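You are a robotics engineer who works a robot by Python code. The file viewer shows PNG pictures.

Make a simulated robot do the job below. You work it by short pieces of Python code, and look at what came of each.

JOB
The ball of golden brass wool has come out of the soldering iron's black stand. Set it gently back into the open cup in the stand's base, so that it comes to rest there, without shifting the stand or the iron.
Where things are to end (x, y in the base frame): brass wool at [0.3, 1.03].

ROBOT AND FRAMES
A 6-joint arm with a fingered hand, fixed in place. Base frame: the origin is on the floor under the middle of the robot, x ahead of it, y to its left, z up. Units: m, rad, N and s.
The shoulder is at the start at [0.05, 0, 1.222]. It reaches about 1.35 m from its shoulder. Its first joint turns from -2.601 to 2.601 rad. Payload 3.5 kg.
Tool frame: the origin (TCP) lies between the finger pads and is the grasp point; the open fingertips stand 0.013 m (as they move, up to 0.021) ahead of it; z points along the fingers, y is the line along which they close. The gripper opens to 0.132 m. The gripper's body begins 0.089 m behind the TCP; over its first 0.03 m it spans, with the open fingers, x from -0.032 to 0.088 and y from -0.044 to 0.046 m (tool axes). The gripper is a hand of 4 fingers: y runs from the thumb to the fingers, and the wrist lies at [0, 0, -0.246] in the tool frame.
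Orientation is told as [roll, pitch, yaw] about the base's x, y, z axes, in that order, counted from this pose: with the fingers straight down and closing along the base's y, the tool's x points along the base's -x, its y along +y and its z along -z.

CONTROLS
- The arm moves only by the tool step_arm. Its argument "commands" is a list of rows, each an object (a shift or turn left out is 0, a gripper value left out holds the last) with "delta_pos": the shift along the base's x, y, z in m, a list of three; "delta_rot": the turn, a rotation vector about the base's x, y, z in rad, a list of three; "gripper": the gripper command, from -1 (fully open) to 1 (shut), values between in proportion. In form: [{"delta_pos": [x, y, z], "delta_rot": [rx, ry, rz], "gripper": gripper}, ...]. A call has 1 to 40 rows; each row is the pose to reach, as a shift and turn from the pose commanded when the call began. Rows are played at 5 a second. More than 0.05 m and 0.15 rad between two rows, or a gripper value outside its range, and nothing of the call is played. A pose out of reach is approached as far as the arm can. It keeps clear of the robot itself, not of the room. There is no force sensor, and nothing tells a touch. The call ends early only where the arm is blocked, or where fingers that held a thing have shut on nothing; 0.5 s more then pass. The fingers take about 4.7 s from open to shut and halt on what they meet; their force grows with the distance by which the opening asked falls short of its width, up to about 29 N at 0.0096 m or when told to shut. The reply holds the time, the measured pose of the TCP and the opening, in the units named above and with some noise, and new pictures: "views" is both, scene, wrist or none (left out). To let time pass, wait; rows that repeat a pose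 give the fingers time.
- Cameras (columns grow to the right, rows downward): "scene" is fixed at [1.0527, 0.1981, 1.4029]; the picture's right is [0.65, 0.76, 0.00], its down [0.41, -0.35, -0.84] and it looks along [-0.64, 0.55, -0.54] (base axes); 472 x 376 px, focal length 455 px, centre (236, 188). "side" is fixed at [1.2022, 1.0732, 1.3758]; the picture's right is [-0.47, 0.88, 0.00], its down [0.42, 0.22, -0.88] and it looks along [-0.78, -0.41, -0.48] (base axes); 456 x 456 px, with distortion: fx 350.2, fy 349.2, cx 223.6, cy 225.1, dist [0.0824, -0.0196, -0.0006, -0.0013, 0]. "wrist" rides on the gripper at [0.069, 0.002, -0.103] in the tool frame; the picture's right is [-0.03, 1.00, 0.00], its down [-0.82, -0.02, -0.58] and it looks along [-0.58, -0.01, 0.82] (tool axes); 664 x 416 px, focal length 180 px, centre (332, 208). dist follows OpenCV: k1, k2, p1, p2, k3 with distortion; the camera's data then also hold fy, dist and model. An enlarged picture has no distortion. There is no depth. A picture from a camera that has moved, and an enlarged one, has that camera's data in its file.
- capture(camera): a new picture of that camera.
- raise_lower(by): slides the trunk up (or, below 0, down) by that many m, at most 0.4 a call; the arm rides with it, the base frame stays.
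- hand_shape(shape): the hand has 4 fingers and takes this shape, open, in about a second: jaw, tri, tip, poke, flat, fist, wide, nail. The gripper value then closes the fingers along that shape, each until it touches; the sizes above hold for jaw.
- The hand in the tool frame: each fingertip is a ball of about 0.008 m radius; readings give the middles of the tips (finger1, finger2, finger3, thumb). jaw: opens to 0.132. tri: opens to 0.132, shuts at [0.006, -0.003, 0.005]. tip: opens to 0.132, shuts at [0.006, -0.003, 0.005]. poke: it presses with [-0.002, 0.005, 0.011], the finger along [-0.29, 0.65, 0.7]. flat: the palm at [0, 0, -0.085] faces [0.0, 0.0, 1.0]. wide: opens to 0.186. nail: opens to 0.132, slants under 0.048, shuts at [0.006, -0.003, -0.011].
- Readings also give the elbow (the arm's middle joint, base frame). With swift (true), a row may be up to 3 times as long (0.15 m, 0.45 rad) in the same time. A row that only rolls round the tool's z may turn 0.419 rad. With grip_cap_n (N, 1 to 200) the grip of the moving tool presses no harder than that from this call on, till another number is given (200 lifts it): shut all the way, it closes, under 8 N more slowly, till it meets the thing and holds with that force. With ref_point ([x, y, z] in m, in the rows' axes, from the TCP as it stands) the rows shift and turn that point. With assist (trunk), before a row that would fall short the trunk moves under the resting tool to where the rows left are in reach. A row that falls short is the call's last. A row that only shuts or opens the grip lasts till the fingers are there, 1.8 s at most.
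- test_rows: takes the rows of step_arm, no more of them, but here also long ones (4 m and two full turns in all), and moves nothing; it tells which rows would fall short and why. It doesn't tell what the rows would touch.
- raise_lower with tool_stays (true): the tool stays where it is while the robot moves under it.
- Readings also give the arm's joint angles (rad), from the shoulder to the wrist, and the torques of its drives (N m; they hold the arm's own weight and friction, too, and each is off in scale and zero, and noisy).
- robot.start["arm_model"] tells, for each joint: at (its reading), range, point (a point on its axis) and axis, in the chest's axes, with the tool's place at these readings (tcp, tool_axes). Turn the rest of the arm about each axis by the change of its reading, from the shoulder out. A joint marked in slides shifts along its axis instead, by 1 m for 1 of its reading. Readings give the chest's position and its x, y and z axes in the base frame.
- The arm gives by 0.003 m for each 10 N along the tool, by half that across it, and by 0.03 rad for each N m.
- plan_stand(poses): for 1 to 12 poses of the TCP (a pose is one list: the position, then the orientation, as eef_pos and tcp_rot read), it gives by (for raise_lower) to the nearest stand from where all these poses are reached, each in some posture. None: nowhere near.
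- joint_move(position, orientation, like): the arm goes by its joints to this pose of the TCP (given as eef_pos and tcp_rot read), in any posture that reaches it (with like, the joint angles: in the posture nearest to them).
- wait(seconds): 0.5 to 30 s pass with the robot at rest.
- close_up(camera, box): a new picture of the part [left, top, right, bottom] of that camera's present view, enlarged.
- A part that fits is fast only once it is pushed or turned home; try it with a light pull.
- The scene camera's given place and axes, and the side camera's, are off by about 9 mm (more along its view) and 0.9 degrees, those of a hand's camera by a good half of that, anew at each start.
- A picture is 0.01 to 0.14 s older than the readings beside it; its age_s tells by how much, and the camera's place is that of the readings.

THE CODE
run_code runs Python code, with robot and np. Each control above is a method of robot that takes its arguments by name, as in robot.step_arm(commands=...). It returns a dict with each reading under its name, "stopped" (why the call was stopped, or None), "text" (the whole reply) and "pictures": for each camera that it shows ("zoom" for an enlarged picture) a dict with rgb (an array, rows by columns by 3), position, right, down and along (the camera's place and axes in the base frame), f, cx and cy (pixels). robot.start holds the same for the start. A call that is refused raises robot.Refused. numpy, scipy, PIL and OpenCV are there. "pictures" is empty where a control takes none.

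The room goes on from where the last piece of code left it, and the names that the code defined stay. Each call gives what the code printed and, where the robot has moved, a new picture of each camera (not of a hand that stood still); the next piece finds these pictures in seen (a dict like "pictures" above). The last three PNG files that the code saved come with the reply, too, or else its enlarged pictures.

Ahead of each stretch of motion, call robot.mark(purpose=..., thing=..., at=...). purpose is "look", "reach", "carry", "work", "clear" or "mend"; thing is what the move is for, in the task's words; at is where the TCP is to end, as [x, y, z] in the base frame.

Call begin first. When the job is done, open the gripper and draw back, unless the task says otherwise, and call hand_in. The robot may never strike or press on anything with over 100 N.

Request:
begin()

```text
The code runs in /workdir/runs/start0.
time: 0.0
eef_pos: [0.7334, 0.3382, 0.9754]
tcp_rot: [0.0, -0.002, 0.0]
opening: 0.1319
shape: jaw
fingertips: [[0.0183, 0.074, 0.0048], [-0.0181, 0.0742, 0.0053], [-0.0178, -0.0732, 0.0054], [0.0176, -0.0743, 0.0047]]
joint angles: [-0.459, 0.0, 0.129, 0.152, 0.0, -1.571, -1.112]
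joint torques: [0.08, 0.1, -0.07, 0.22, -0.01, -0.05, 0.0]
elbow: [0.6447, 0.2937, 1.2228]
trunk travel left (down, up): [-0.887, 0.083]
chest position: [-0.0001, -0.0003, 1.2229]
chest axes: [[1.0, 0.0, 0.0], [0.0, 1.0, 0.0], [0.0, 0.0, 1.0]]
at 0 s; pictures: scene, wrist, side
```

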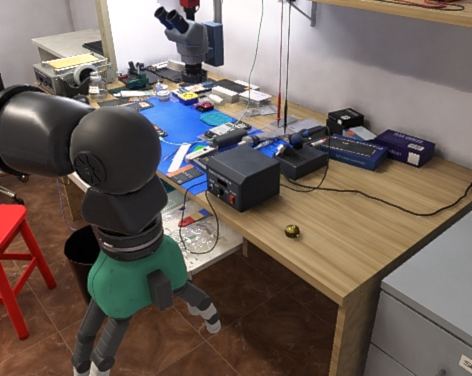

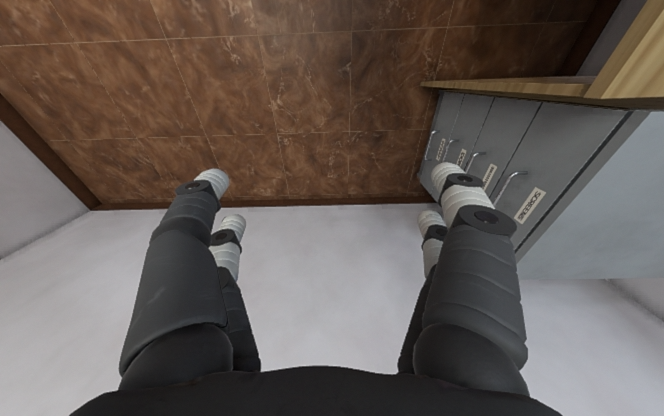

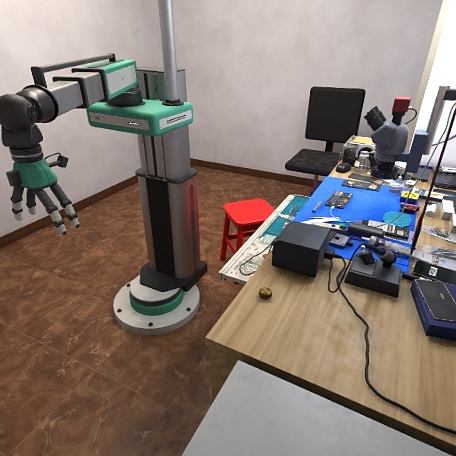

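```python
import json
from PIL import Image
print({k:v for k,v in robot.start.items() if k not in('pictures',)})
for k,p in robot.start['pictures'].items():
    print(k,{a:b for a,b in p.items() if a!='rgb'})
Z={}
def cu(cam,box,name):
    r=robot.close_up(camera=cam,box=box)
    p=r['pictures']['zoom']; Z[name]=p
    Image.fromarray(p['rgb']).save(name+'.png')
    print(name,p['rgb'].shape,{a:b for a,b in p.items() if a!='rgb'})
    return p
cu('scene',[255,110,345,190],'sc_stand')
cu('side',[335,225,415,305],'sd_stand')
cu('scene',[262,205,322,255],'sc_ball')
```

```text
{'stopped': None, 'text': 'time: 0.0\neef_pos: [0.7334, 0.3382, 0.9754]\ntcp_rot: [0.0, -0.002, 0.0]\nopening: 0.1319\nshape: jaw\nfingertips: [[0.0183, 0.074, 0.0048], [-0.0181, 0.0742, 0.0053], [-0.0178, -0.0732, 0.0054], [0.0176, -0.0743, 0.0047]]\njoint angles: [-0.459, 0.0, 0.129, 0.152, 0.0, -1.571, -1.112]\njoint torques: [0.08, 0.1, -0.07, 0.22, -0.01, -0.05, 0.0]\nelbow: [0.6447, 0.2937, 1.2228]\ntrunk travel left (down, up): [-0.887, 0.083]\nchest position: [-0.0001, -0.0003, 1.2229]\nchest axes: [[1.0, 0.0, 0.0], [0.0, 1.0, 0.0], [0.0, 0.0, 1.0]]', 'time': 0.0, 'eef_pos': [0.7334, 0.3382, 0.9754], 'tcp_rot': [0.0, -0.002, 0.0], 'opening': 0.1319, 'shape': 'jaw', 'fingertips': [[0.0183, 0.074, 0.0048], [-0.0181, 0.0742, 0.0053], [-0.0178, -0.0732, 0.0054], [0.0176, -0.0743, 0.0047]], 'joint angles': [-0.459, 0.0, 0.129, 0.152, 0.0, -1.571, -1.112], 'joint torques': [0.08, 0.1, -0.07, 0.22, -0.01, -0.05, 0.0], 'elbow': [0.6447, 0.2937, 1.2228], 'trunk travel left (down, up)': [-0.887, 0.083], 'chest position': [-0.0001, -0.0003, 1.2229], 'chest axes': [[1.0, 0.0, 0.0], [0.0, 1.0, 0.0], [0.0, 0.0, 1.0]], 'arm_model': {'at': [-0.45937, 0.00017, 0.12985, 0.15254, 0.0, -1.5708, -1.11143], 'range':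 [[-2.56563, 2.56563], [0.0, 0.0], [0.0, 0.31416], [0.0, 0.31416], [-2.86234, 2.86234], [-2.00713, 2.00713], [-3.00197, 3.00197]], 'point': [[0.05, 0.0, -0.11], [0.05, 0.0, 0.0], [0.4891, 0.2172, 0.0], [0.6438, 0.2938, 0.0], [0.6438, 0.2938, 0.0], [0.7334, 0.3381, 0.0], [0.7334, 0.3381, -0.065]], 'axis': [[0.0, 0.0, -1.0], [0.0, 0.0, 0.0], [0.8963, 0.4434, 0.0], [0.8963, 0.4434, 0.0], [0.8963, 0.4434, 0.0], [0.4434, -0.8963, 0.0], [0.0, -0.0001, -1.0]], 'slides': [False, False, True, True, False, False, False], 'tcp': [0.7334, 0.3381, -0.2463], 'tool_axes': [[-1.0, -0.0001, 0.0], [0.0, 1.0, -0.0001], [0.0, -0.0001, -1.0]]}}
scene {'position': array([1.0527, 0.1981, 1.4029]), 'right': array([0.6488, 0.761 , 0.    ]), 'down': array([ 0.4083, -0.3481, -0.8439]), 'along': array([-0.6422,  0.5475, -0.5365]), 'f': 454.9, 'cx': 236.0, 'cy': 188.0, 'age_s': 0.048}
wrist {'position': array([0.6637, 0.3382, 1.0788]), 'right': array([ 2.530e-02,  9.997e-01, -4.000e-04]), 'down': array([ 0.8159, -0.0205,  0.5779]), 'along': array([ 0.5777, -0.0149, -0.8161]), 'f': 180.3, 'cx': 332.0, 'cy': 208.0, 'age_s': 0.023}
side {'position': array([1.2022, 1.0732, 1.3758]), 'right': array([-0.4662,  0.8847,  0.    ]), 'down': array([ 0.4209,  0.2218, -0.8796]), 'along': array([-0.7781, -0.4101, -0.4758]), 'f': 350.2, 'cx': 223.6, 'cy': 225.1, 'fy': 349.2, 'dist': array([ 0.0824, -0.0196, -0.0006, -0.0013,  0.    ]), 'model': 'radial', 'age_s': 0.019}
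sc_stand (376, 472, 3) {'position': array([1.0527, 0.1981, 1.4029]), 'right': array([0.6488, 0.761 , 0.    ]), 'down': array([ 0.4083, -0.3481, -0.8439]), 'along': array([-0.6422,  0.5475, -0.5365]), 'f': 2137.9, 'cx': -64.8, 'cy': 366.6, 'age_s': 0.048}
sd_stand (456, 456, 3) {'position': array([1.2022, 1.0732, 1.3758]), 'right': array([-0.4662,  0.8847,  0.    ]), 'down': array([ 0.4209,  0.2218, -0.8796]), 'along': array([-0.7781, -0.4101, -0.4758]), 'f': 2012.7, 'cx': -628.2, 'cy': 0.4, 'age_s': 0.019}
sc_ball (376, 472, 3) {'position': array([1.0527, 0.1981, 1.4029]), 'right': array([0.6488, 0.761 , 0.    ]), 'down': array([ 0.4083, -0.3481, -0.8439]), 'along': array([-0.6422,  0.5475, -0.5365]), 'f': 3420.7, 'cx': -185.1, 'cy': -127.8, 'age_s': 0.048}
at 0 s; pictures: sc_stand.png, sd_stand.png, sc_ball.png
```

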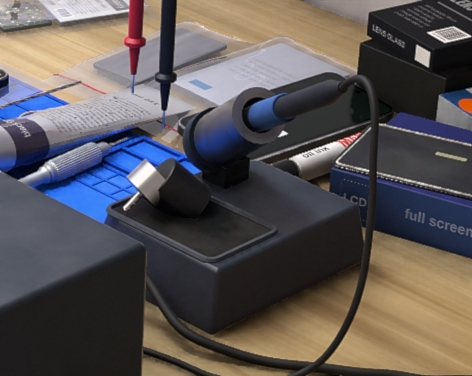

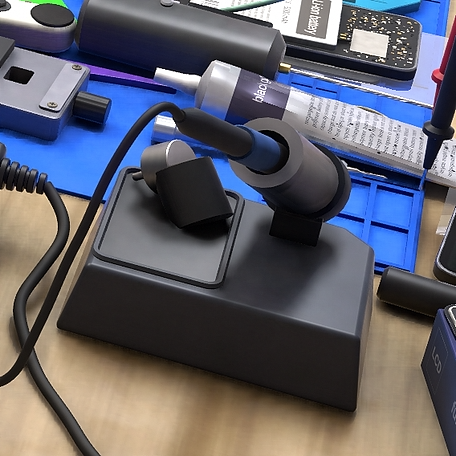

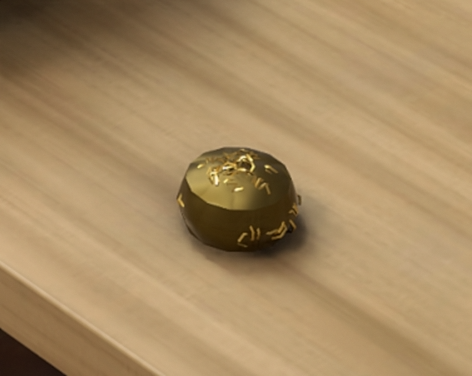

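```python
import cv2
cu('side',[245,273,285,313],'sd_ball')
def ray(p,u,v):
    if 'dist' in p:
        K=np.array([[p['f'],0,p['cx']],[0,p['fy'],p['cy']],[0,0,1]])
        x,y=cv2.undistortPoints(np.array([[[u,v]]],float),K,np.array(p['dist']))[0,0]
    else:
        x=(u-p['cx'])/p['f']; y=(v-p['cy'])/p['f']
    d=np.array(p['along'])+x*np.array(p['right'])+y*np.array(p['down'])
    return np.array(p['position']),d/np.linalg.norm(d)
def proj(p,X):
    d=np.array(X)-p['position']
    z=d@p['along']; x=d@p['right']/z; y=d@p['down']/z
    if 'dist' in p:
        k=p['dist']; r2=x*x+y*y; s=1+k[0]*r2+k[1]*r2*r2
        x,y=x*s+2*k[2]*x*y+k[3]*(r2+2*x*x), y*s+k[2]*(r2+2*y*y)+2*k[3]*x*y
        return np.array([p['cx']+p['f']*x,p['cy']+p['fy']*y])
    return np.array([p['cx']+p['f']*x,p['cy']+p['f']*y])
def tri(*obs):
    A=np.zeros((3,3));b=np.zeros(3);R=[]
    for p,u,v in obs:
        o,d=ray(p,u,v);M=np.eye(3)-np.outer(d,d);A+=M;b+=M@o;R.append((o,M))
    X=np.linalg.solve(A,b)
    return X.round(4),[round(float(np.linalg.norm(M@(X-o))),4) for o,M in R]
def onz(p,u,v,z):
    o,d=ray(p,u,v); return (o+d*(z-o[2])/d[2]).round(4)
a=Z['sc_stand'];b=Z['sd_stand']
print('tray near corner',tri((a,213,264),(b,94,256)))
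print('tray corner2',tri((a,277,230),(b,218,288)))
print('tray corner3',tri((a,106,210),(b,126,168)))
print('base corner',tri((a,212,334),(b,57,326)))
print('base corner2',tri((a,361,262),(b,355,411)))
print('iron end',tri((a,352,82),(b,176,112)))
print('holder mouth',tri((a,258,115),(b,264,152)))
for z in (0.75,0.78,0.8,0.82,0.84):
    print(z,proj(a,[0.3,1.03,z]),proj(b,[0.3,1.03,z]))
cu('scene',[180,60,400,260],'sc_mid')
cu('side',[240,170,456,386],'sd_mid')
```

```text
sd_ball (456, 456, 3) {'position': array([1.2022, 1.0732, 1.3758]), 'right': array([-0.4662,  0.8847,  0.    ]), 'down': array([ 0.4209,  0.2218, -0.8796]), 'along': array([-0.7781, -0.4101, -0.4758]), 'f': 4005.1, 'cx': -243.8, 'cy': -547.5, 'age_s': 0.019}
tray near corner (array([0.3428, 1.0099, 0.8018]), [0.0067, 0.0067])
tray corner2 (array([0.3412, 1.0663, 0.8023]), [0.0058, 0.0058])
tray corner3 (array([0.2554, 1.01  , 0.8013]), [0.0069, 0.0069])
base corner (array([0.3541, 1.0006, 0.764 ]), [0.0069, 0.0069])
base corner2 (array([0.3523, 1.1347, 0.7617]), [0.0072, 0.0072])
iron end (array([0.4081, 1.0352, 0.9284]), [0.0042, 0.0042])
holder mouth (array([0.3152, 1.0714, 0.8652]), [0.0054, 0.0054])
0.75 [175.21127063 290.43029359] [128.21213066 319.14856415]
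0.78 [178.24573651 246.95060608] [138.9747195  270.74214345]
0.8 [180.31170367 217.34816213] [146.32155838 237.69859054]
0.82 [182.41309471 187.23814298] [153.81047165 204.01603591]
0.84 [184.55082861 156.60738112] [161.44562074 169.67576292]
sc_mid (376, 472, 3) {'position': array([1.0527, 0.1981, 1.4029]), 'right': array([0.6488, 0.761 , 0.    ]), 'down': array([ 0.4083, -0.3481, -0.8439]), 'along': array([-0.6422,  0.5475, -0.5365]), 'f': 855.2, 'cx': 134.5, 'cy': 240.6, 'age_s': 0.048}
sd_mid (456, 456, 3) {'position': array([1.2022, 1.0732, 1.3758]), 'right': array([-0.4662,  0.8847,  0.    ]), 'down': array([ 0.4209,  0.2218, -0.8796]), 'along': array([-0.7781, -0.4101, -0.4758]), 'f': 746.0, 'cx': -29.8, 'cy': 117.4, 'age_s': 0.019}
at 0 s; pictures: sd_ball.png, sc_mid.png, sd_mid.png
```

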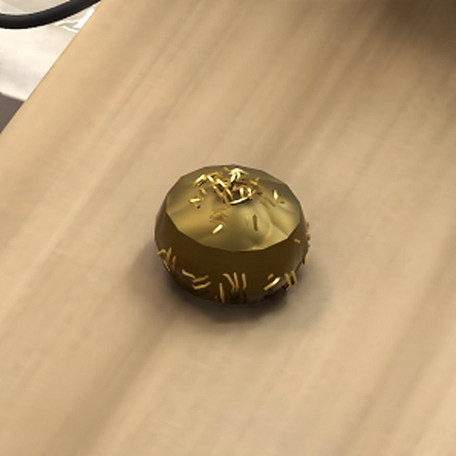

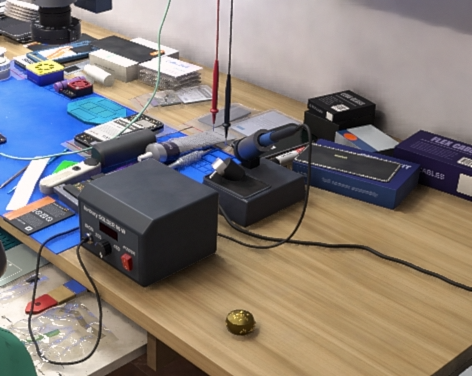

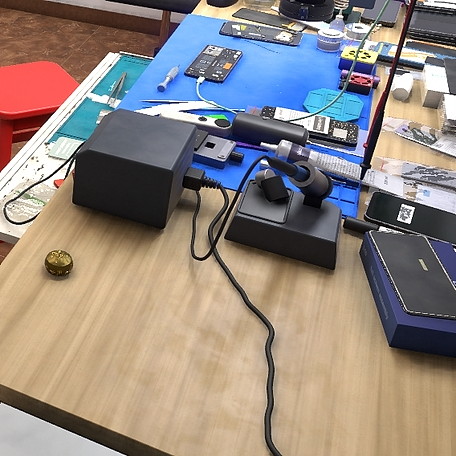

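```python
print('ball',tri((Z['sc_ball'],239,199),(Z['sd_ball'],232,235)))
def big(name,crop=None,s=2,g=0.6,out=None):
    im=Z[name]['rgb']
    if crop: im=im[crop[1]:crop[3],crop[0]:crop[2]]
    im=(255*(im/255.)**g).astype(np.uint8)
    im=cv2.resize(im,None,fx=s,fy=s,interpolation=cv2.INTER_CUBIC)
    Image.fromarray(im).save((out or name+'_big')+'.png')
cu('scene',[268,133,312,169],'sc_cup')
cu('side',[347,240,387,280],'sd_cup')
big('sc_cup');big('sd_cup')
```

```text
ball (array([0.5075, 0.8288, 0.7688]), [0.0062, 0.0062])
sc_cup (376, 472, 3) {'position': array([1.0527, 0.1981, 1.4029]), 'right': array([0.6488, 0.761 , 0.    ]), 'down': array([ 0.4083, -0.3481, -0.8439]), 'along': array([-0.6422,  0.5475, -0.5365]), 'f': 4751.0, 'cx': -328.0, 'cy': 574.4, 'age_s': 0.048}
sd_cup (456, 456, 3) {'position': array([1.2022, 1.0732, 1.3758]), 'right': array([-0.4662,  0.8847,  0.    ]), 'down': array([ 0.4209,  0.2218, -0.8796]), 'along': array([-0.7781, -0.4101, -0.4758]), 'f': 4021.3, 'cx': -1398.1, 'cy': -170.0, 'age_s': 0.019}
at 0 s; pictures: sd_cup.png, sc_cup_big.png, sd_cup_big.png
```

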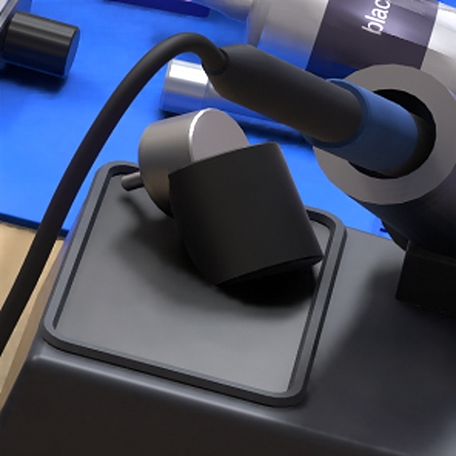

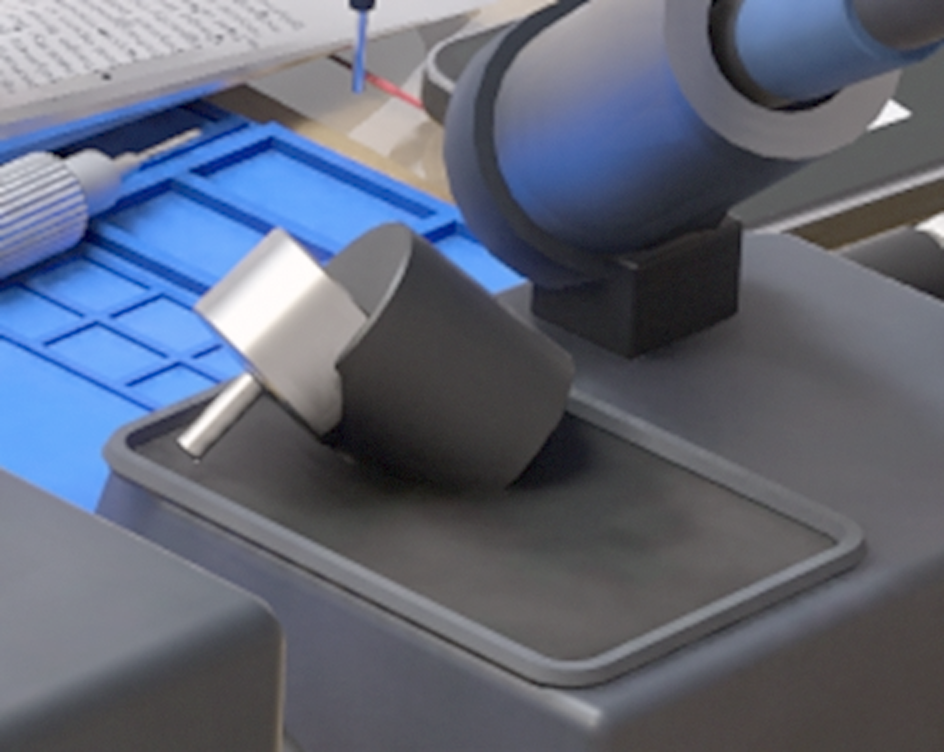

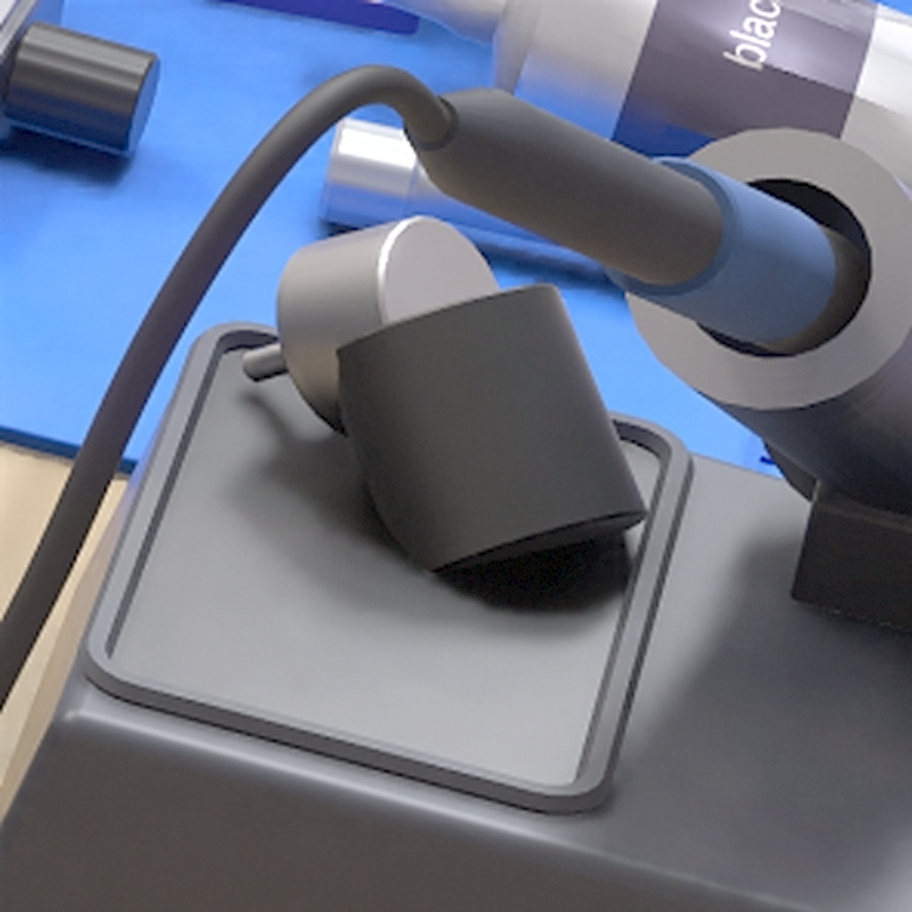

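```python
cu('side',[0,140,100,240],'sd_hand')
cu('scene',[50,220,246,376],'sc_hand')
cu('side',[100,240,220,360],'sd_base')
big('sd_hand',g=0.8);big('sc_hand',g=0.8);big('sd_base',g=0.8)
```

```text
sd_hand (456, 456, 3) {'position': array([1.2022, 1.0732, 1.3758]), 'right': array([-0.4662,  0.8847,  0.    ]), 'down': array([ 0.4209,  0.2218, -0.8796]), 'along': array([-0.7781, -0.4101, -0.4758]), 'f': 1616.4, 'cx': 1009.0, 'cy': 387.7, 'age_s': 0.019}
sc_hand (376, 472, 3) {'position': array([1.0527, 0.1981, 1.4029]), 'right': array([0.6488, 0.761 , 0.    ]), 'down': array([ 0.4083, -0.3481, -0.8439]), 'along': array([-0.6422,  0.5475, -0.5365]), 'f': 1095.4, 'cx': 447.9, 'cy': -76.7, 'age_s': 0.048}
sd_base (456, 456, 3) {'position': array([1.2022, 1.0732, 1.3758]), 'right': array([-0.4662,  0.8847,  0.    ]), 'down': array([ 0.4209,  0.2218, -0.8796]), 'along': array([-0.7781, -0.4101, -0.4758]), 'f': 1341.3, 'cx': 468.5, 'cy': -56.8, 'age_s': 0.019}
at 0 s; pictures: sd_hand_big.png, sc_hand_big.png, sd_base_big.png
```

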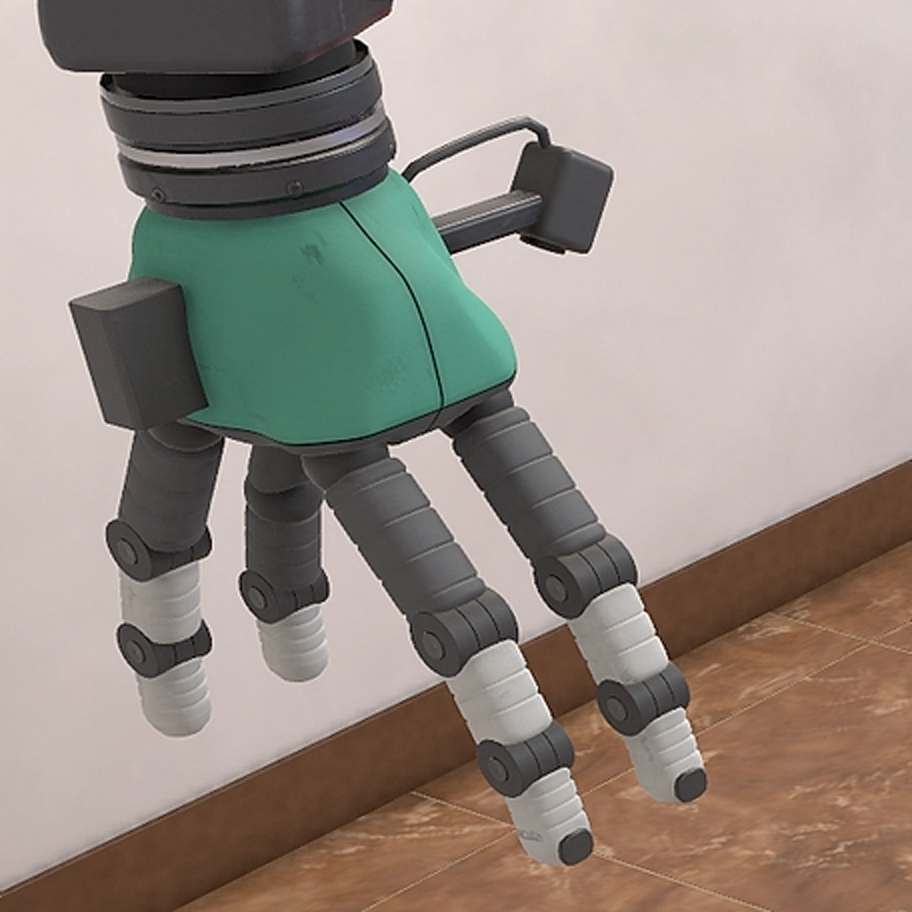

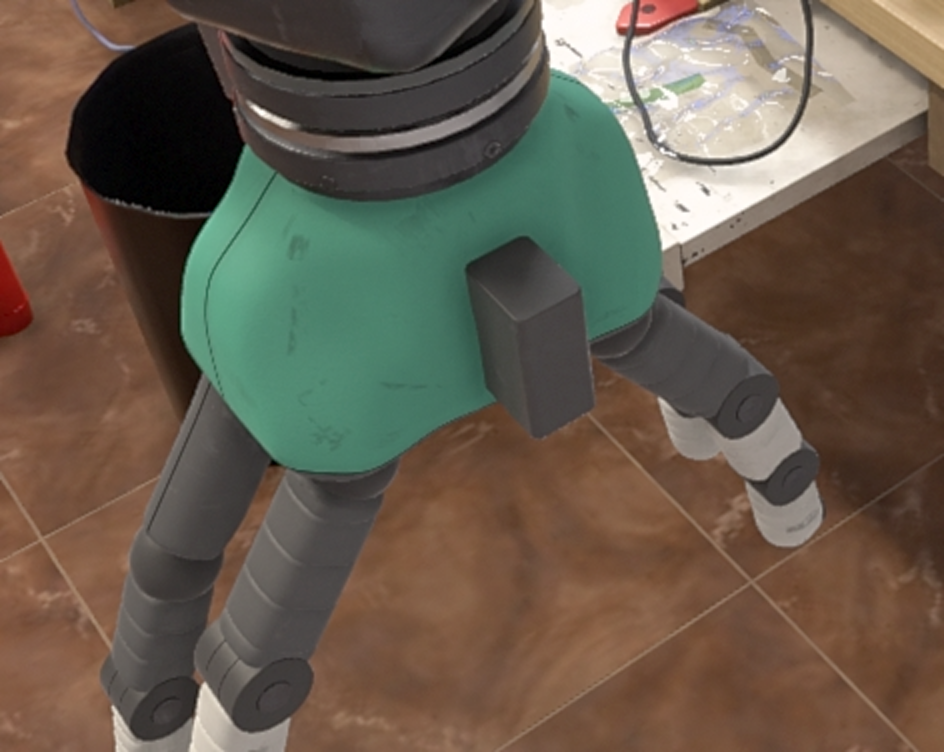

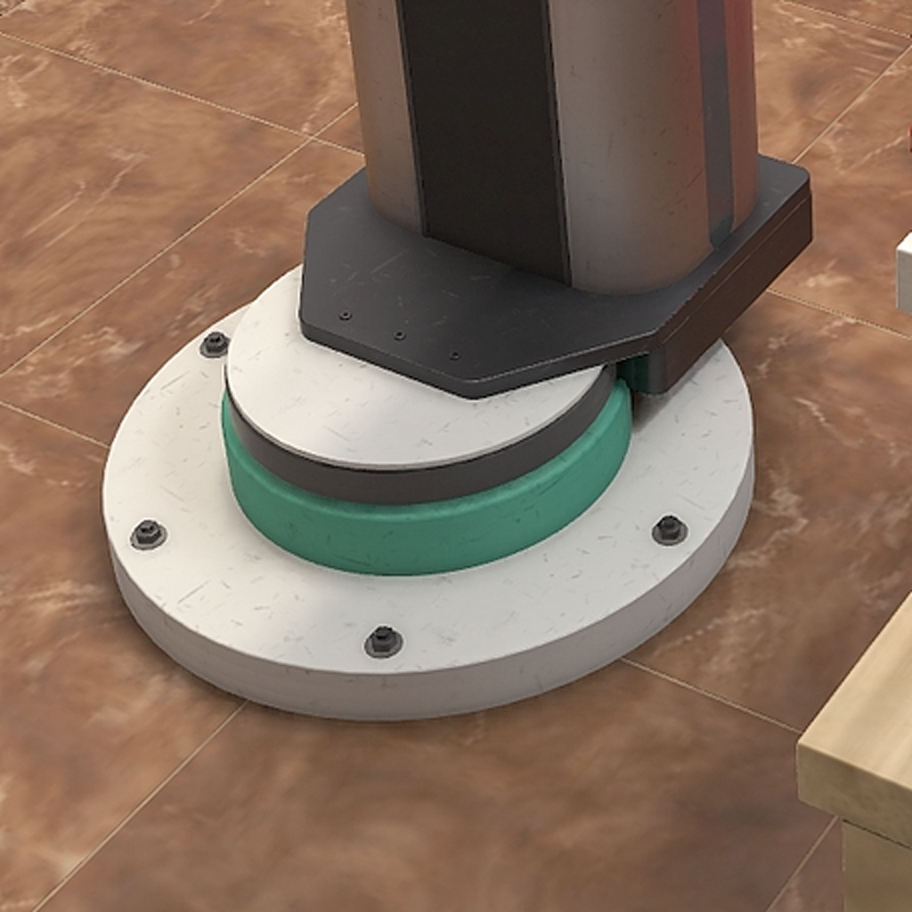

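```python
from scipy.spatial.transform import Rotation as Rot
R0=np.diag([-1.,1,-1])
def Rtool(rpy): return Rot.from_euler('xyz',rpy).as_matrix()@R0
def tips(r): return np.array(r['eef_pos'])+np.array(r['fingertips'])@Rtool(r['tcp_rot']).T
T0=tips(robot.start)
for t in T0: print(t.round(4),2*proj(Z['sd_hand'],t),2*proj(Z['sc_hand'],t),proj(robot.start['pictures']['wrist'],t))
a=Z['sc_mid'];b=Z['sd_mid']
print('station top +x-y',tri((a,138,222),(b,77,152)))
print('station top +x+y',tri((a,218,192),(b,174,170)))
print('station bot +x-y',tri((a,143,287),(b,72,203)))
print('station bot +x+y',tri((a,217,253),(b,163,229)))
print('station top -x+y',tri((a,153,158),(b,196,124)))
a=Z['sc_stand'];b=Z['sd_stand']
print('black probe tip',tri((a,164,128),(b,421,186)))
cu('scene',[300,250,420,346],'sc_corner')
cu('side',[195,310,275,390],'sd_corner')
cu('scene',[200,0,400,160],'sc_up')
big('sc_corner',g=0.8);big('sd_corner',g=0.8);big('sc_up',g=0.8)
```

```text
[0.7151 0.4122 0.9706] [646.07056302 793.8863416 ] [678.64908785 436.84209378] [448.14361021 173.88892602]
[0.7515 0.4124 0.9701] [531.94062495 856.98976408] [765.34644528 523.03361483] [431.65531517 217.55155976]
[0.7512 0.265  0.97  ] [153.98211557 730.45879493] [210.36209758 883.59317355] [240.93008935 220.89979811]
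[0.7158 0.2639 0.9707] [266.74376382 675.64509443] [133.51668892 770.86245988] [221.94818046 180.15037193]
station top +x-y (array([0.36  , 0.7945, 0.849 ]), [0.0003, 0.0003])
station top +x+y (array([0.3669, 0.926 , 0.855 ]), [0.0068, 0.0068])
station bot +x-y (array([0.3683, 0.7936, 0.762 ]), [0.0063, 0.0063])
station bot +x+y (array([0.3728, 0.9241, 0.7633]), [0.0079, 0.0079])
station top -x+y (array([0.2391, 0.9239, 0.858 ]), [0.0081, 0.0081])
black probe tip (array([0.1706, 1.1476, 0.7817]), [0.0081, 0.0081])
sc_corner (376, 472, 3) {'position': array([1.0527, 0.1981, 1.4029]), 'right': array([0.6488, 0.761 , 0.    ]), 'down': array([ 0.4083, -0.3481, -0.8439]), 'along': array([-0.6422,  0.5475, -0.5365]), 'f': 1781.6, 'cx': -249.7, 'cy': -242.8, 'age_s': 0.048}
sd_corner (456, 456, 3) {'position': array([1.2022, 1.0732, 1.3758]), 'right': array([-0.4662,  0.8847,  0.    ]), 'down': array([ 0.4209,  0.2218, -0.8796]), 'along': array([-0.7781, -0.4101, -0.4758]), 'f': 2006.6, 'cx': 163.0, 'cy': -481.0, 'age_s': 0.019}
sc_up (376, 472, 3) {'position': array([1.0527, 0.1981, 1.4029]), 'right': array([0.6488, 0.761 , 0.    ]), 'down': array([ 0.4083, -0.3481, -0.8439]), 'along': array([-0.6422,  0.5475, -0.5365]), 'f': 1069.0, 'cx': 85.6, 'cy': 441.8, 'age_s': 0.048}
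at 0 s; pictures: sc_corner_big.png, sd_corner_big.png, sc_up_big.png
```

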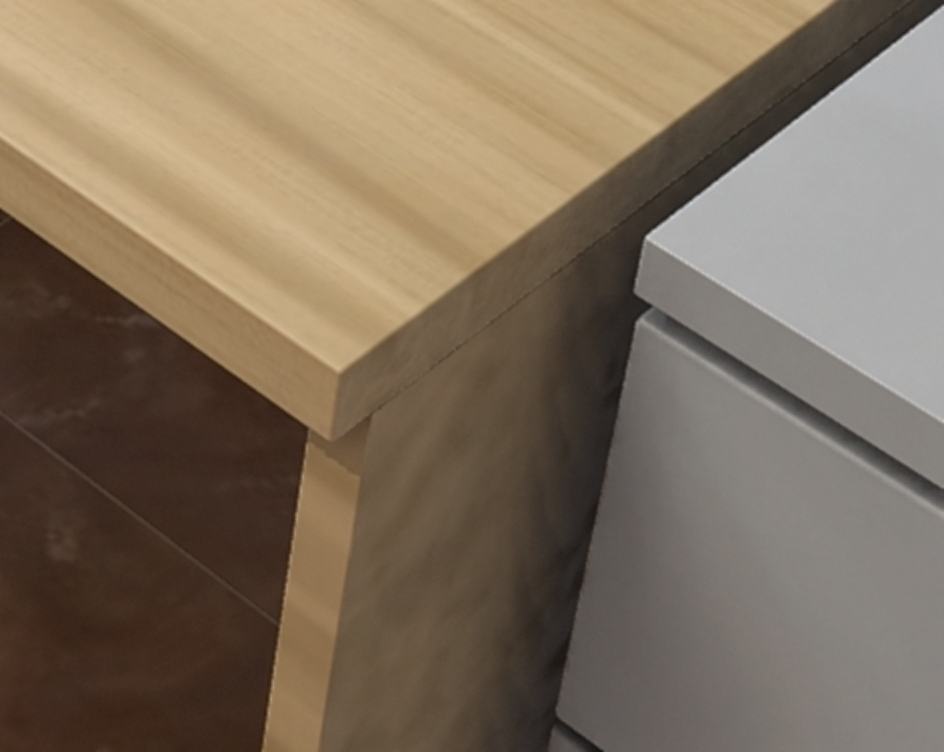

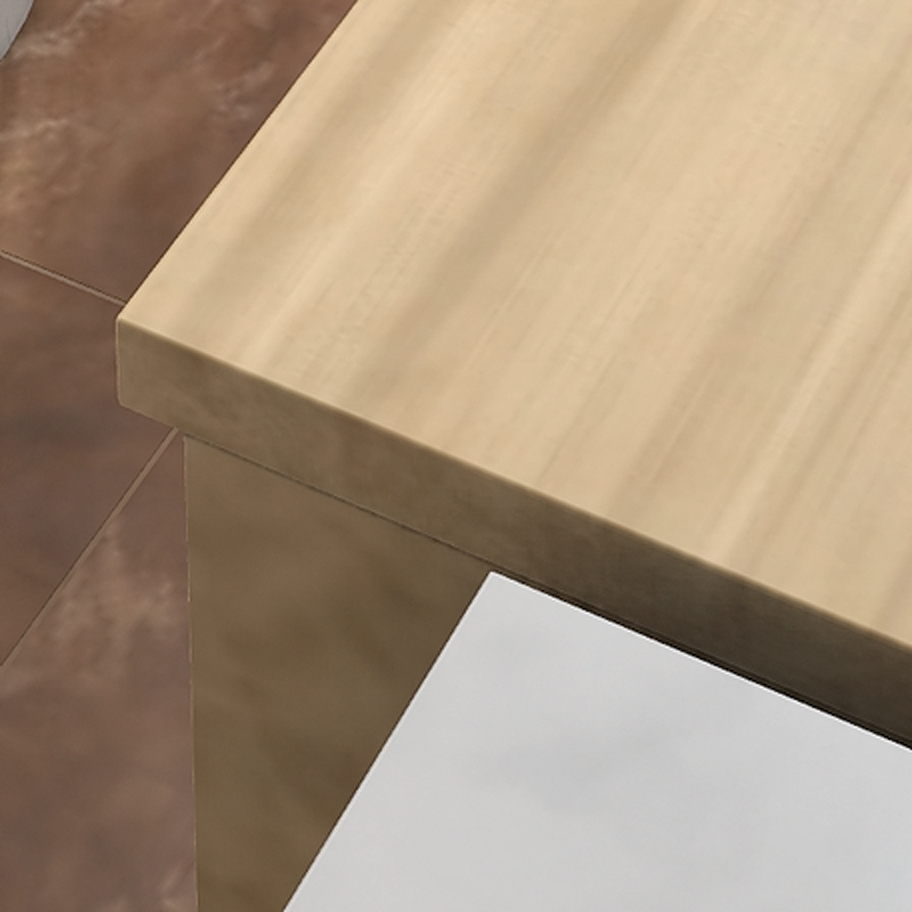

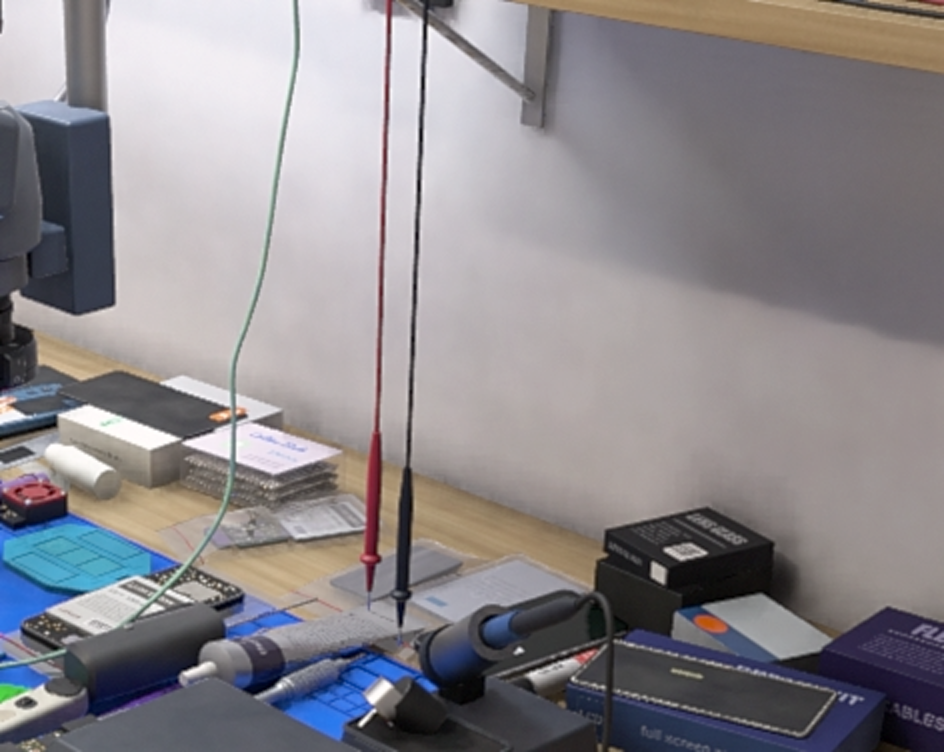

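```python
cu('scene',[198,140,292,215],'sc_stn')
cu('side',[262,212,342,292],'sd_stn')
big('sc_stn',g=0.6);big('sd_stn',g=0.6);big('sc_stand',g=0.6)
```

```text
sc_stn (376, 472, 3) {'position': array([1.0527, 0.1981, 1.4029]), 'right': array([0.6488, 0.761 , 0.    ]), 'down': array([ 0.4083, -0.3481, -0.8439]), 'along': array([-0.6422,  0.5475, -0.5365]), 'f': 2280.5, 'cx': 190.9, 'cy': 240.6, 'age_s': 0.048}
sd_stn (456, 456, 3) {'position': array([1.2022, 1.0732, 1.3758]), 'right': array([-0.4662,  0.8847,  0.    ]), 'down': array([ 0.4209,  0.2218, -0.8796]), 'along': array([-0.7781, -0.4101, -0.4758]), 'f': 1996.5, 'cx': -216.0, 'cy': 74.6, 'age_s': 0.019}
at 0 s; pictures: sc_stn_big.png, sd_stn_big.png, sc_stand_big.png
```

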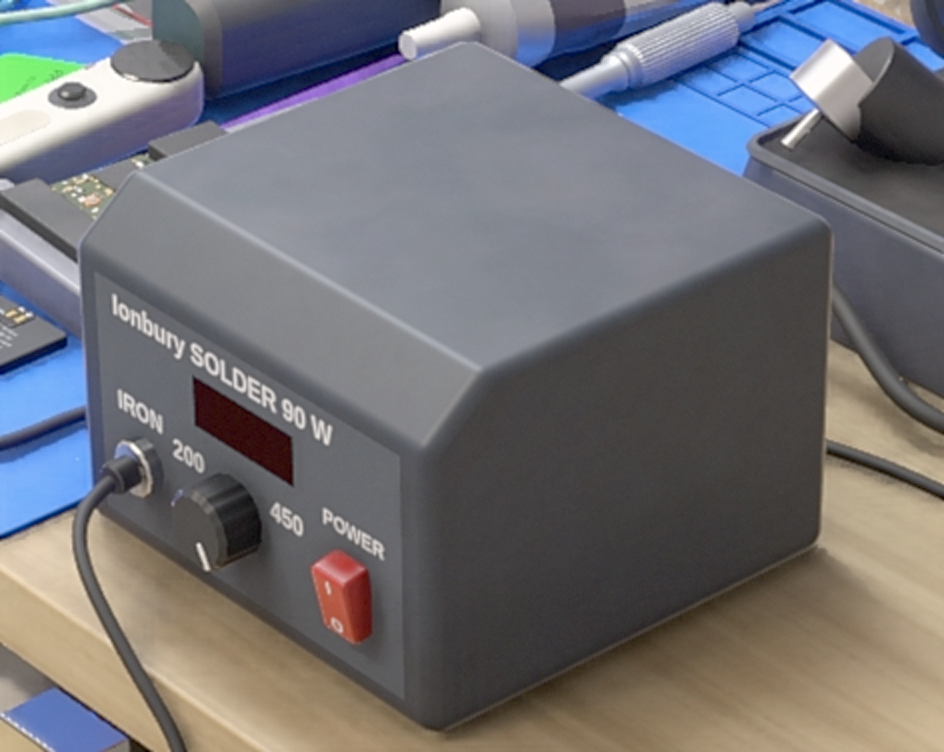

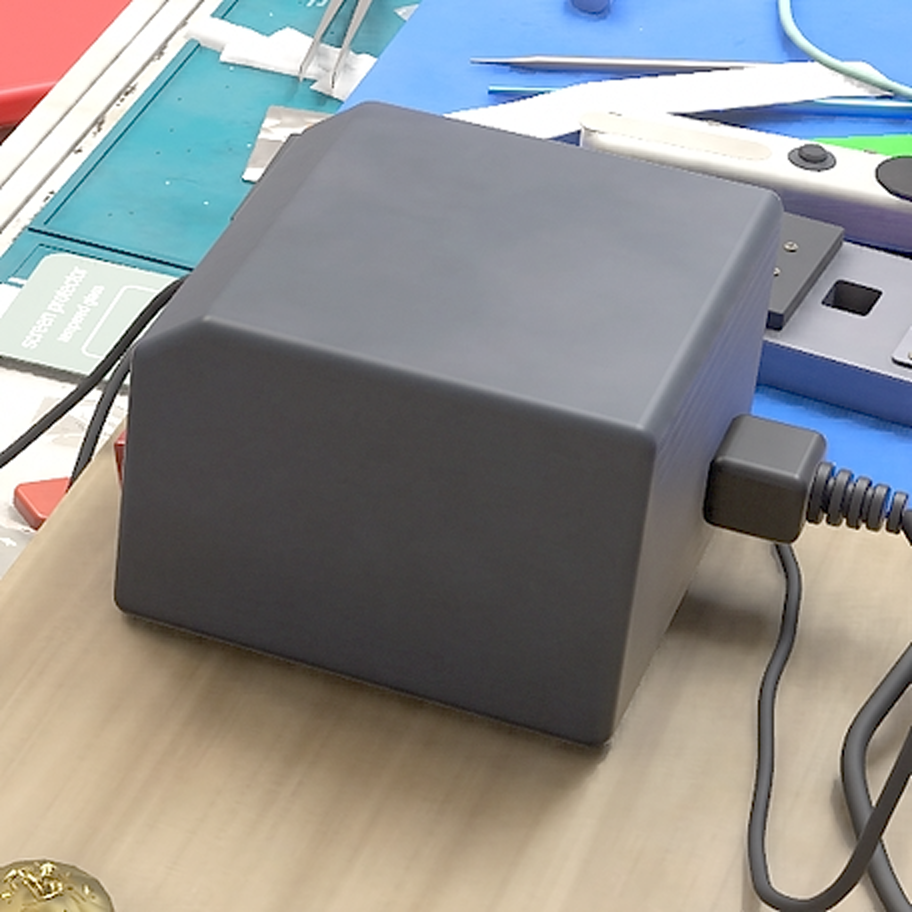

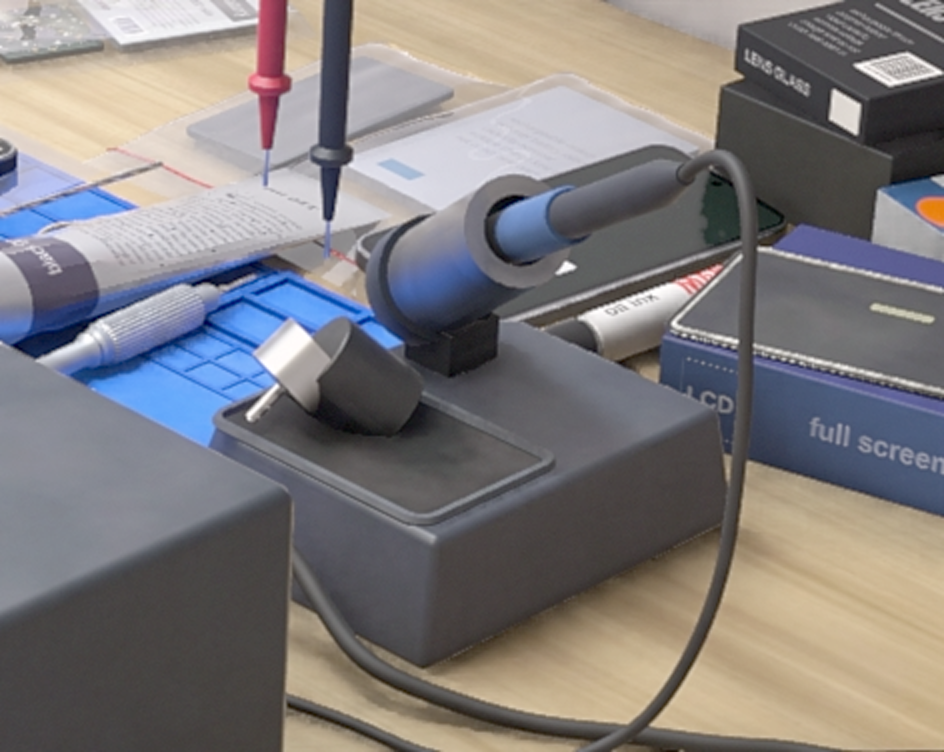

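```python
big('sd_stand',g=0.6)
big('sc_mid',g=0.7);big('sd_mid',g=0.7)
```

```text
at 0 s; pictures: sd_stand_big.png, sc_mid_big.png, sd_mid_big.png
```

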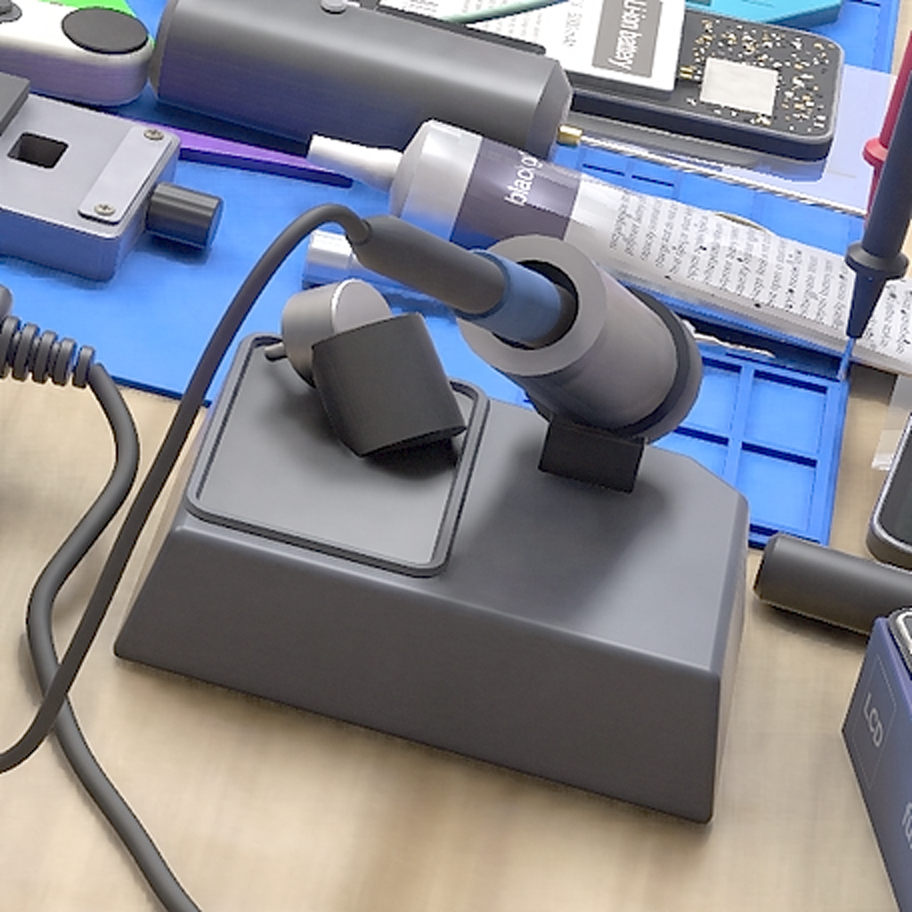

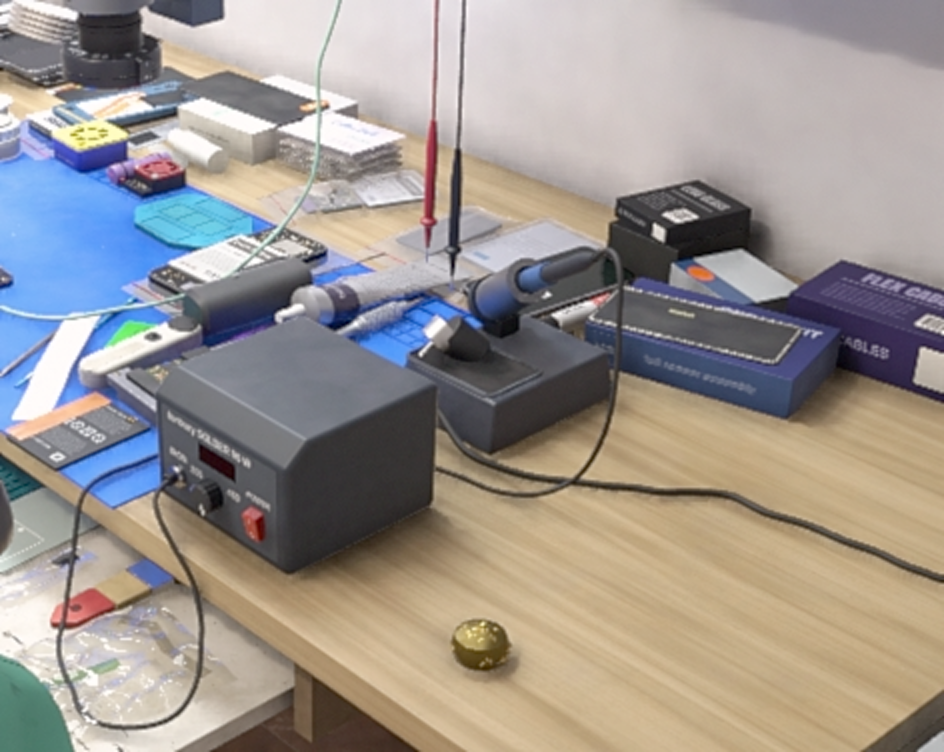

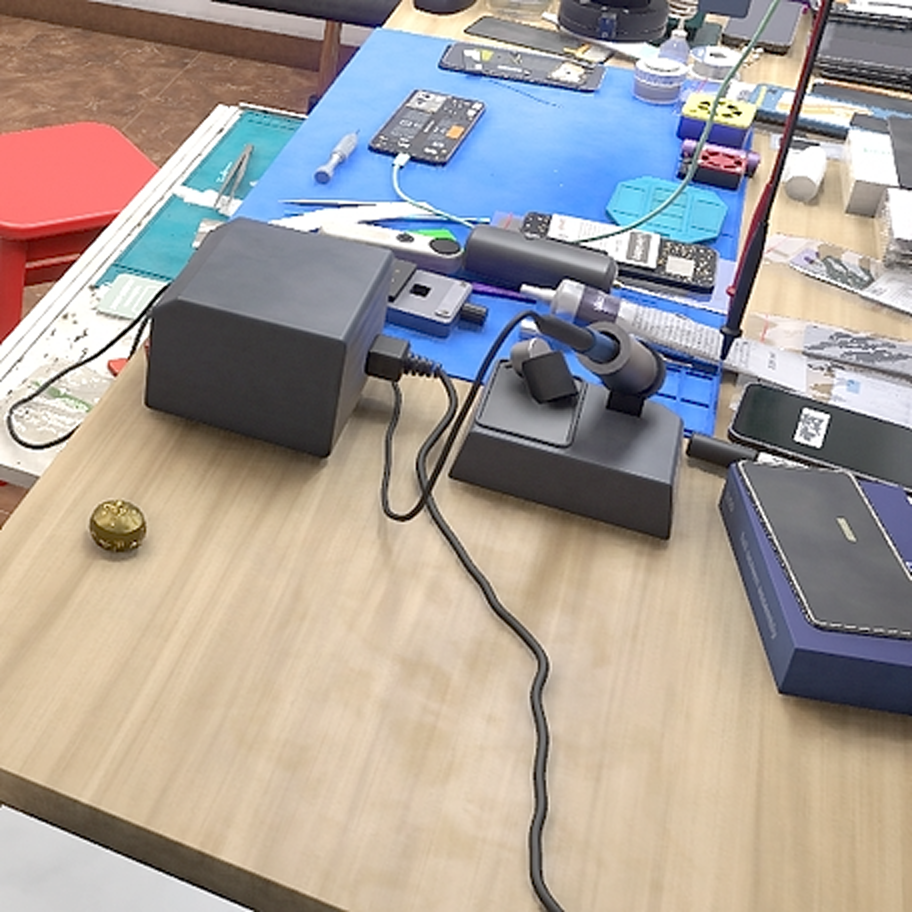

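```python
from scipy.optimize import least_squares
def camof(n): return {'sc':'scene','sd':'side','wr':'wrist'}[n[:2]]
CAMS=['scene','side','wrist']
def corr(n,c):
    p=dict(Z[n]); i=CAMS.index(camof(n)); d=c[6*i:6*i+6]
    M=np.array([p['right'],p['down'],p['along']]).T
    u,_,vt=np.linalg.svd(M);M=u@vt
    p['position']=p['position']+M@d[:3]
    M=M@Rot.from_rotvec(d[3:]).as_matrix()
    p['right'],p['down'],p['along']=M.T
    return p
# observations in 2x pixel coordinates
OBS={
'tcorner':[('sc_corner',341,372),('sd_corner',118,318)],
'tcornerb':[('sc_corner',332,441),('sd_corner',119,403)],
'cab':[('sc_corner',646,237),('sd_corner',491,571)],
'st_b1':[('sc_stn',438,731),('sd_stn',116,610)],
'st_b2':[('sc_stn',819,542),('sd_stn',606,747)],
'st_t1':[('sc_stn',481,372),('sd_stn',207,320)],
'st_t2':[('sc_stn',828,224),('sd_stn',650,434)],
'st_t3':[('sc_stn',469,41),('sd_stn',778,192)],
'st_t4':[('sc_stn',136,171),('sd_stn',365,101)],
'btn':[('sc_stn',71,90),('sd_stn',813,152)],
'b_b1':[('sc_stand',423,668),('sd_stand',114,655)],
'b_b2':[('sc_stand',727,523),('sd_stand',709,824)],
'b_t1':[('sc_cup',596,716),('sd_cup',72,716)],
'b_t2':[('sc_stand',714,408),('sd_stand',716,675)],
'blk1':[('sc_stand',449,377),('sd_stand',539,470)],
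'blk2':[('sc_stand',497,357),('sd_stand',634,492)],
'pin':[('sc_cup',190,446),('sd_cup',249,367)],
'ironend':[('sc_stand',686,173),('sd_stand',362,232)],
'mouth':[('sc_stand',517,232),('sd_stand',532,306)],
'probe':[('sc_stand',329,221),('sd_stand',853,337)],
'tube':[('sc_stn',406,44),('sd_stand',312,150)],
'ball':[('sc_ball',476,398),('sd_ball',462,470)],
'balltop':[('sc_ball',476,324),('sd_ball',466,372)],
'boxb':[('sc_mid',788,418),('sd_mid',779,692)],
'boxt':[('sc_mid',795,381),('sd_mid',795,648)],
'yfan':[('sc_mid',91,133),('sd_mid',719,108)],
'rfan':[('sc_mid',158,167),('sd_mid',721,159)],
}
KNOWN=[(T0[0],'sd_hand',668,768),(T0[1],'sd_hand',554,829),(T0[2],'sd_hand',178,703),(T0[3],'sd_hand',297,651),
       (T0[0],'sc_hand',694,430),(T0[1],'sc_hand',788,514)]
TABLE=['tcorner','b_b1','b_b2','boxb','st_b1','st_b2']
def BA(verbose=True):
    names=list(OBS)
    X0=np.array([tri(*[(Z[n],u/2,v/2) for n,u,v in OBS[k]])[0] for k in names])
    def res(x,det=False):
        c=x[:18];zt=x[18];X=x[19:].reshape(-1,3);r=[];P={};D={}
        def e(n,Xk,u,v,s):
            if n not in P:P[n]=corr(n,c)
            p=P[n];dep=(Xk-p['position'])@p['along']
            return (proj(p,Xk)-[u/2,v/2])/p['f']*dep/s
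        for k,Xk in zip(names,X):
            for n,u,v in OBS[k]:
                q=e(n,Xk,u,v,0.0008);r+=list(q);D[(k,n)]=q*0.8
        for j,(Xk,n,u,v) in enumerate(KNOWN):
            q=e(n,Xk,u,v,0.001);r+=list(q);D[(j,n)]=q
        for k in TABLE:r.append((X[names.index(k)][2]-zt)/0.001)
        for i,s in enumerate([1,1,0.55]):
            r+=list(c[6*i:6*i+6]/(s*np.array([.005,.005,.008,.009,.009,.009])))
        return D if det else np.array(r)
    s=least_squares(res,np.r_[np.zeros(18),0.76,X0.ravel()],loss='soft_l1',f_scale=2,x_scale=0.01)
    cov=np.linalg.inv(s.jac.T@s.jac);sd=np.sqrt(np.diag(cov))
    PT=dict(zip(names,s.x[19:].reshape(-1,3)))
    if verbose:
        print('cost',s.cost,'table',s.x[18],sd[18]);print(s.x[:18].reshape(3,6).round(4))
        for i,k in enumerate(names):print(k,PT[k].round(4),sd[19+3*i:22+3*i].round(4))
        print({k:v.round(1).tolist() for k,v in res(s.x,True).items() if np.abs(v).max()>1.0})
    return s.x[:18],PT,s.x[18]
C,PT,ZT=BA()
```

```text
cost 12.18060185561487 table 0.7502287033001863 0.0025262569567898593
[[ 0.0001  0.0062  0.005   0.0042 -0.0074  0.0073]
 [ 0.002  -0.0004 -0.0026 -0.0107 -0.0067  0.0044]
 [-0.      0.     -0.     -0.      0.      0.    ]]
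tcorner [0.7031 0.7566 0.7499] [0.0022 0.0026 0.0023]
tcornerb [0.7037 0.7565 0.726 ] [0.0023 0.0026 0.0023]
cab [0.7247 0.8521 0.7501] [0.0026 0.0031 0.0024]
st_b1 [0.3647 0.7913 0.7507] [0.0042 0.0035 0.0025]
st_b2 [0.3638 0.9229 0.7502] [0.0046 0.0043 0.0026]
st_t1 [0.3611 0.8085 0.8445] [0.004  0.0035 0.0022]
st_t2 [0.3623 0.9221 0.8439] [0.0043 0.0042 0.0023]
st_t3 [0.2277 0.9216 0.8437] [0.0054 0.0046 0.0026]
st_t4 [0.2301 0.8074 0.8452] [0.0051 0.0039 0.0024]
btn [0.0678 0.9048 0.7728] [0.0072 0.005  0.0031]
b_b1 [0.3459 0.9993 0.7501] [0.005  0.0048 0.0027]
b_b2 [0.3455 1.1347 0.749 ] [0.0056 0.0058 0.0028]
b_t1 [0.339  1.0078 0.7869] [0.005  0.0049 0.0027]
b_t2 [0.3408 1.1282 0.7877] [0.0055 0.0057 0.0029]
blk1 [0.2752 1.082  0.7885] [0.0058 0.0055 0.0029]
blk2 [0.2748 1.1038 0.7883] [0.0059 0.0057 0.0029]
pin [0.2582 1.0139 0.7917] [0.0056 0.0051 0.0028]
ironend [0.3937 1.0362 0.9114] [0.0043 0.0048 0.0024]
mouth [0.3065 1.0717 0.8519] [0.0053 0.0053 0.0026]
probe [0.1598 1.1479 0.7794] [0.0072 0.0063 0.0032]
tube [0.1048 1.0041 0.7682] [0.0072 0.0055 0.0032]
ball [0.5023 0.8252 0.757 ] [0.0033 0.0034 0.0024]
balltop [0.5017 0.8246 0.771 ] [0.0032 0.0033 0.0023]
boxb [0.4574 1.2009 0.7516] [0.0052 0.0061 0.0029]
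boxt [0.4584 1.2003 0.7849] [0.0051 0.006  0.003 ]
yfan [-0.315   1.1167  0.7788] [0.0126 0.0076 0.0043]
rfan [-0.2178  1.1266  0.7689] [0.0114 0.0073 0.0041]
{('b_b2', 'sc_stand'): [0.3, -1.2], (3, 'sd_hand'): [-1.5, -0.1]}
at 0 s; pictures: none, as the robot has not moved
```

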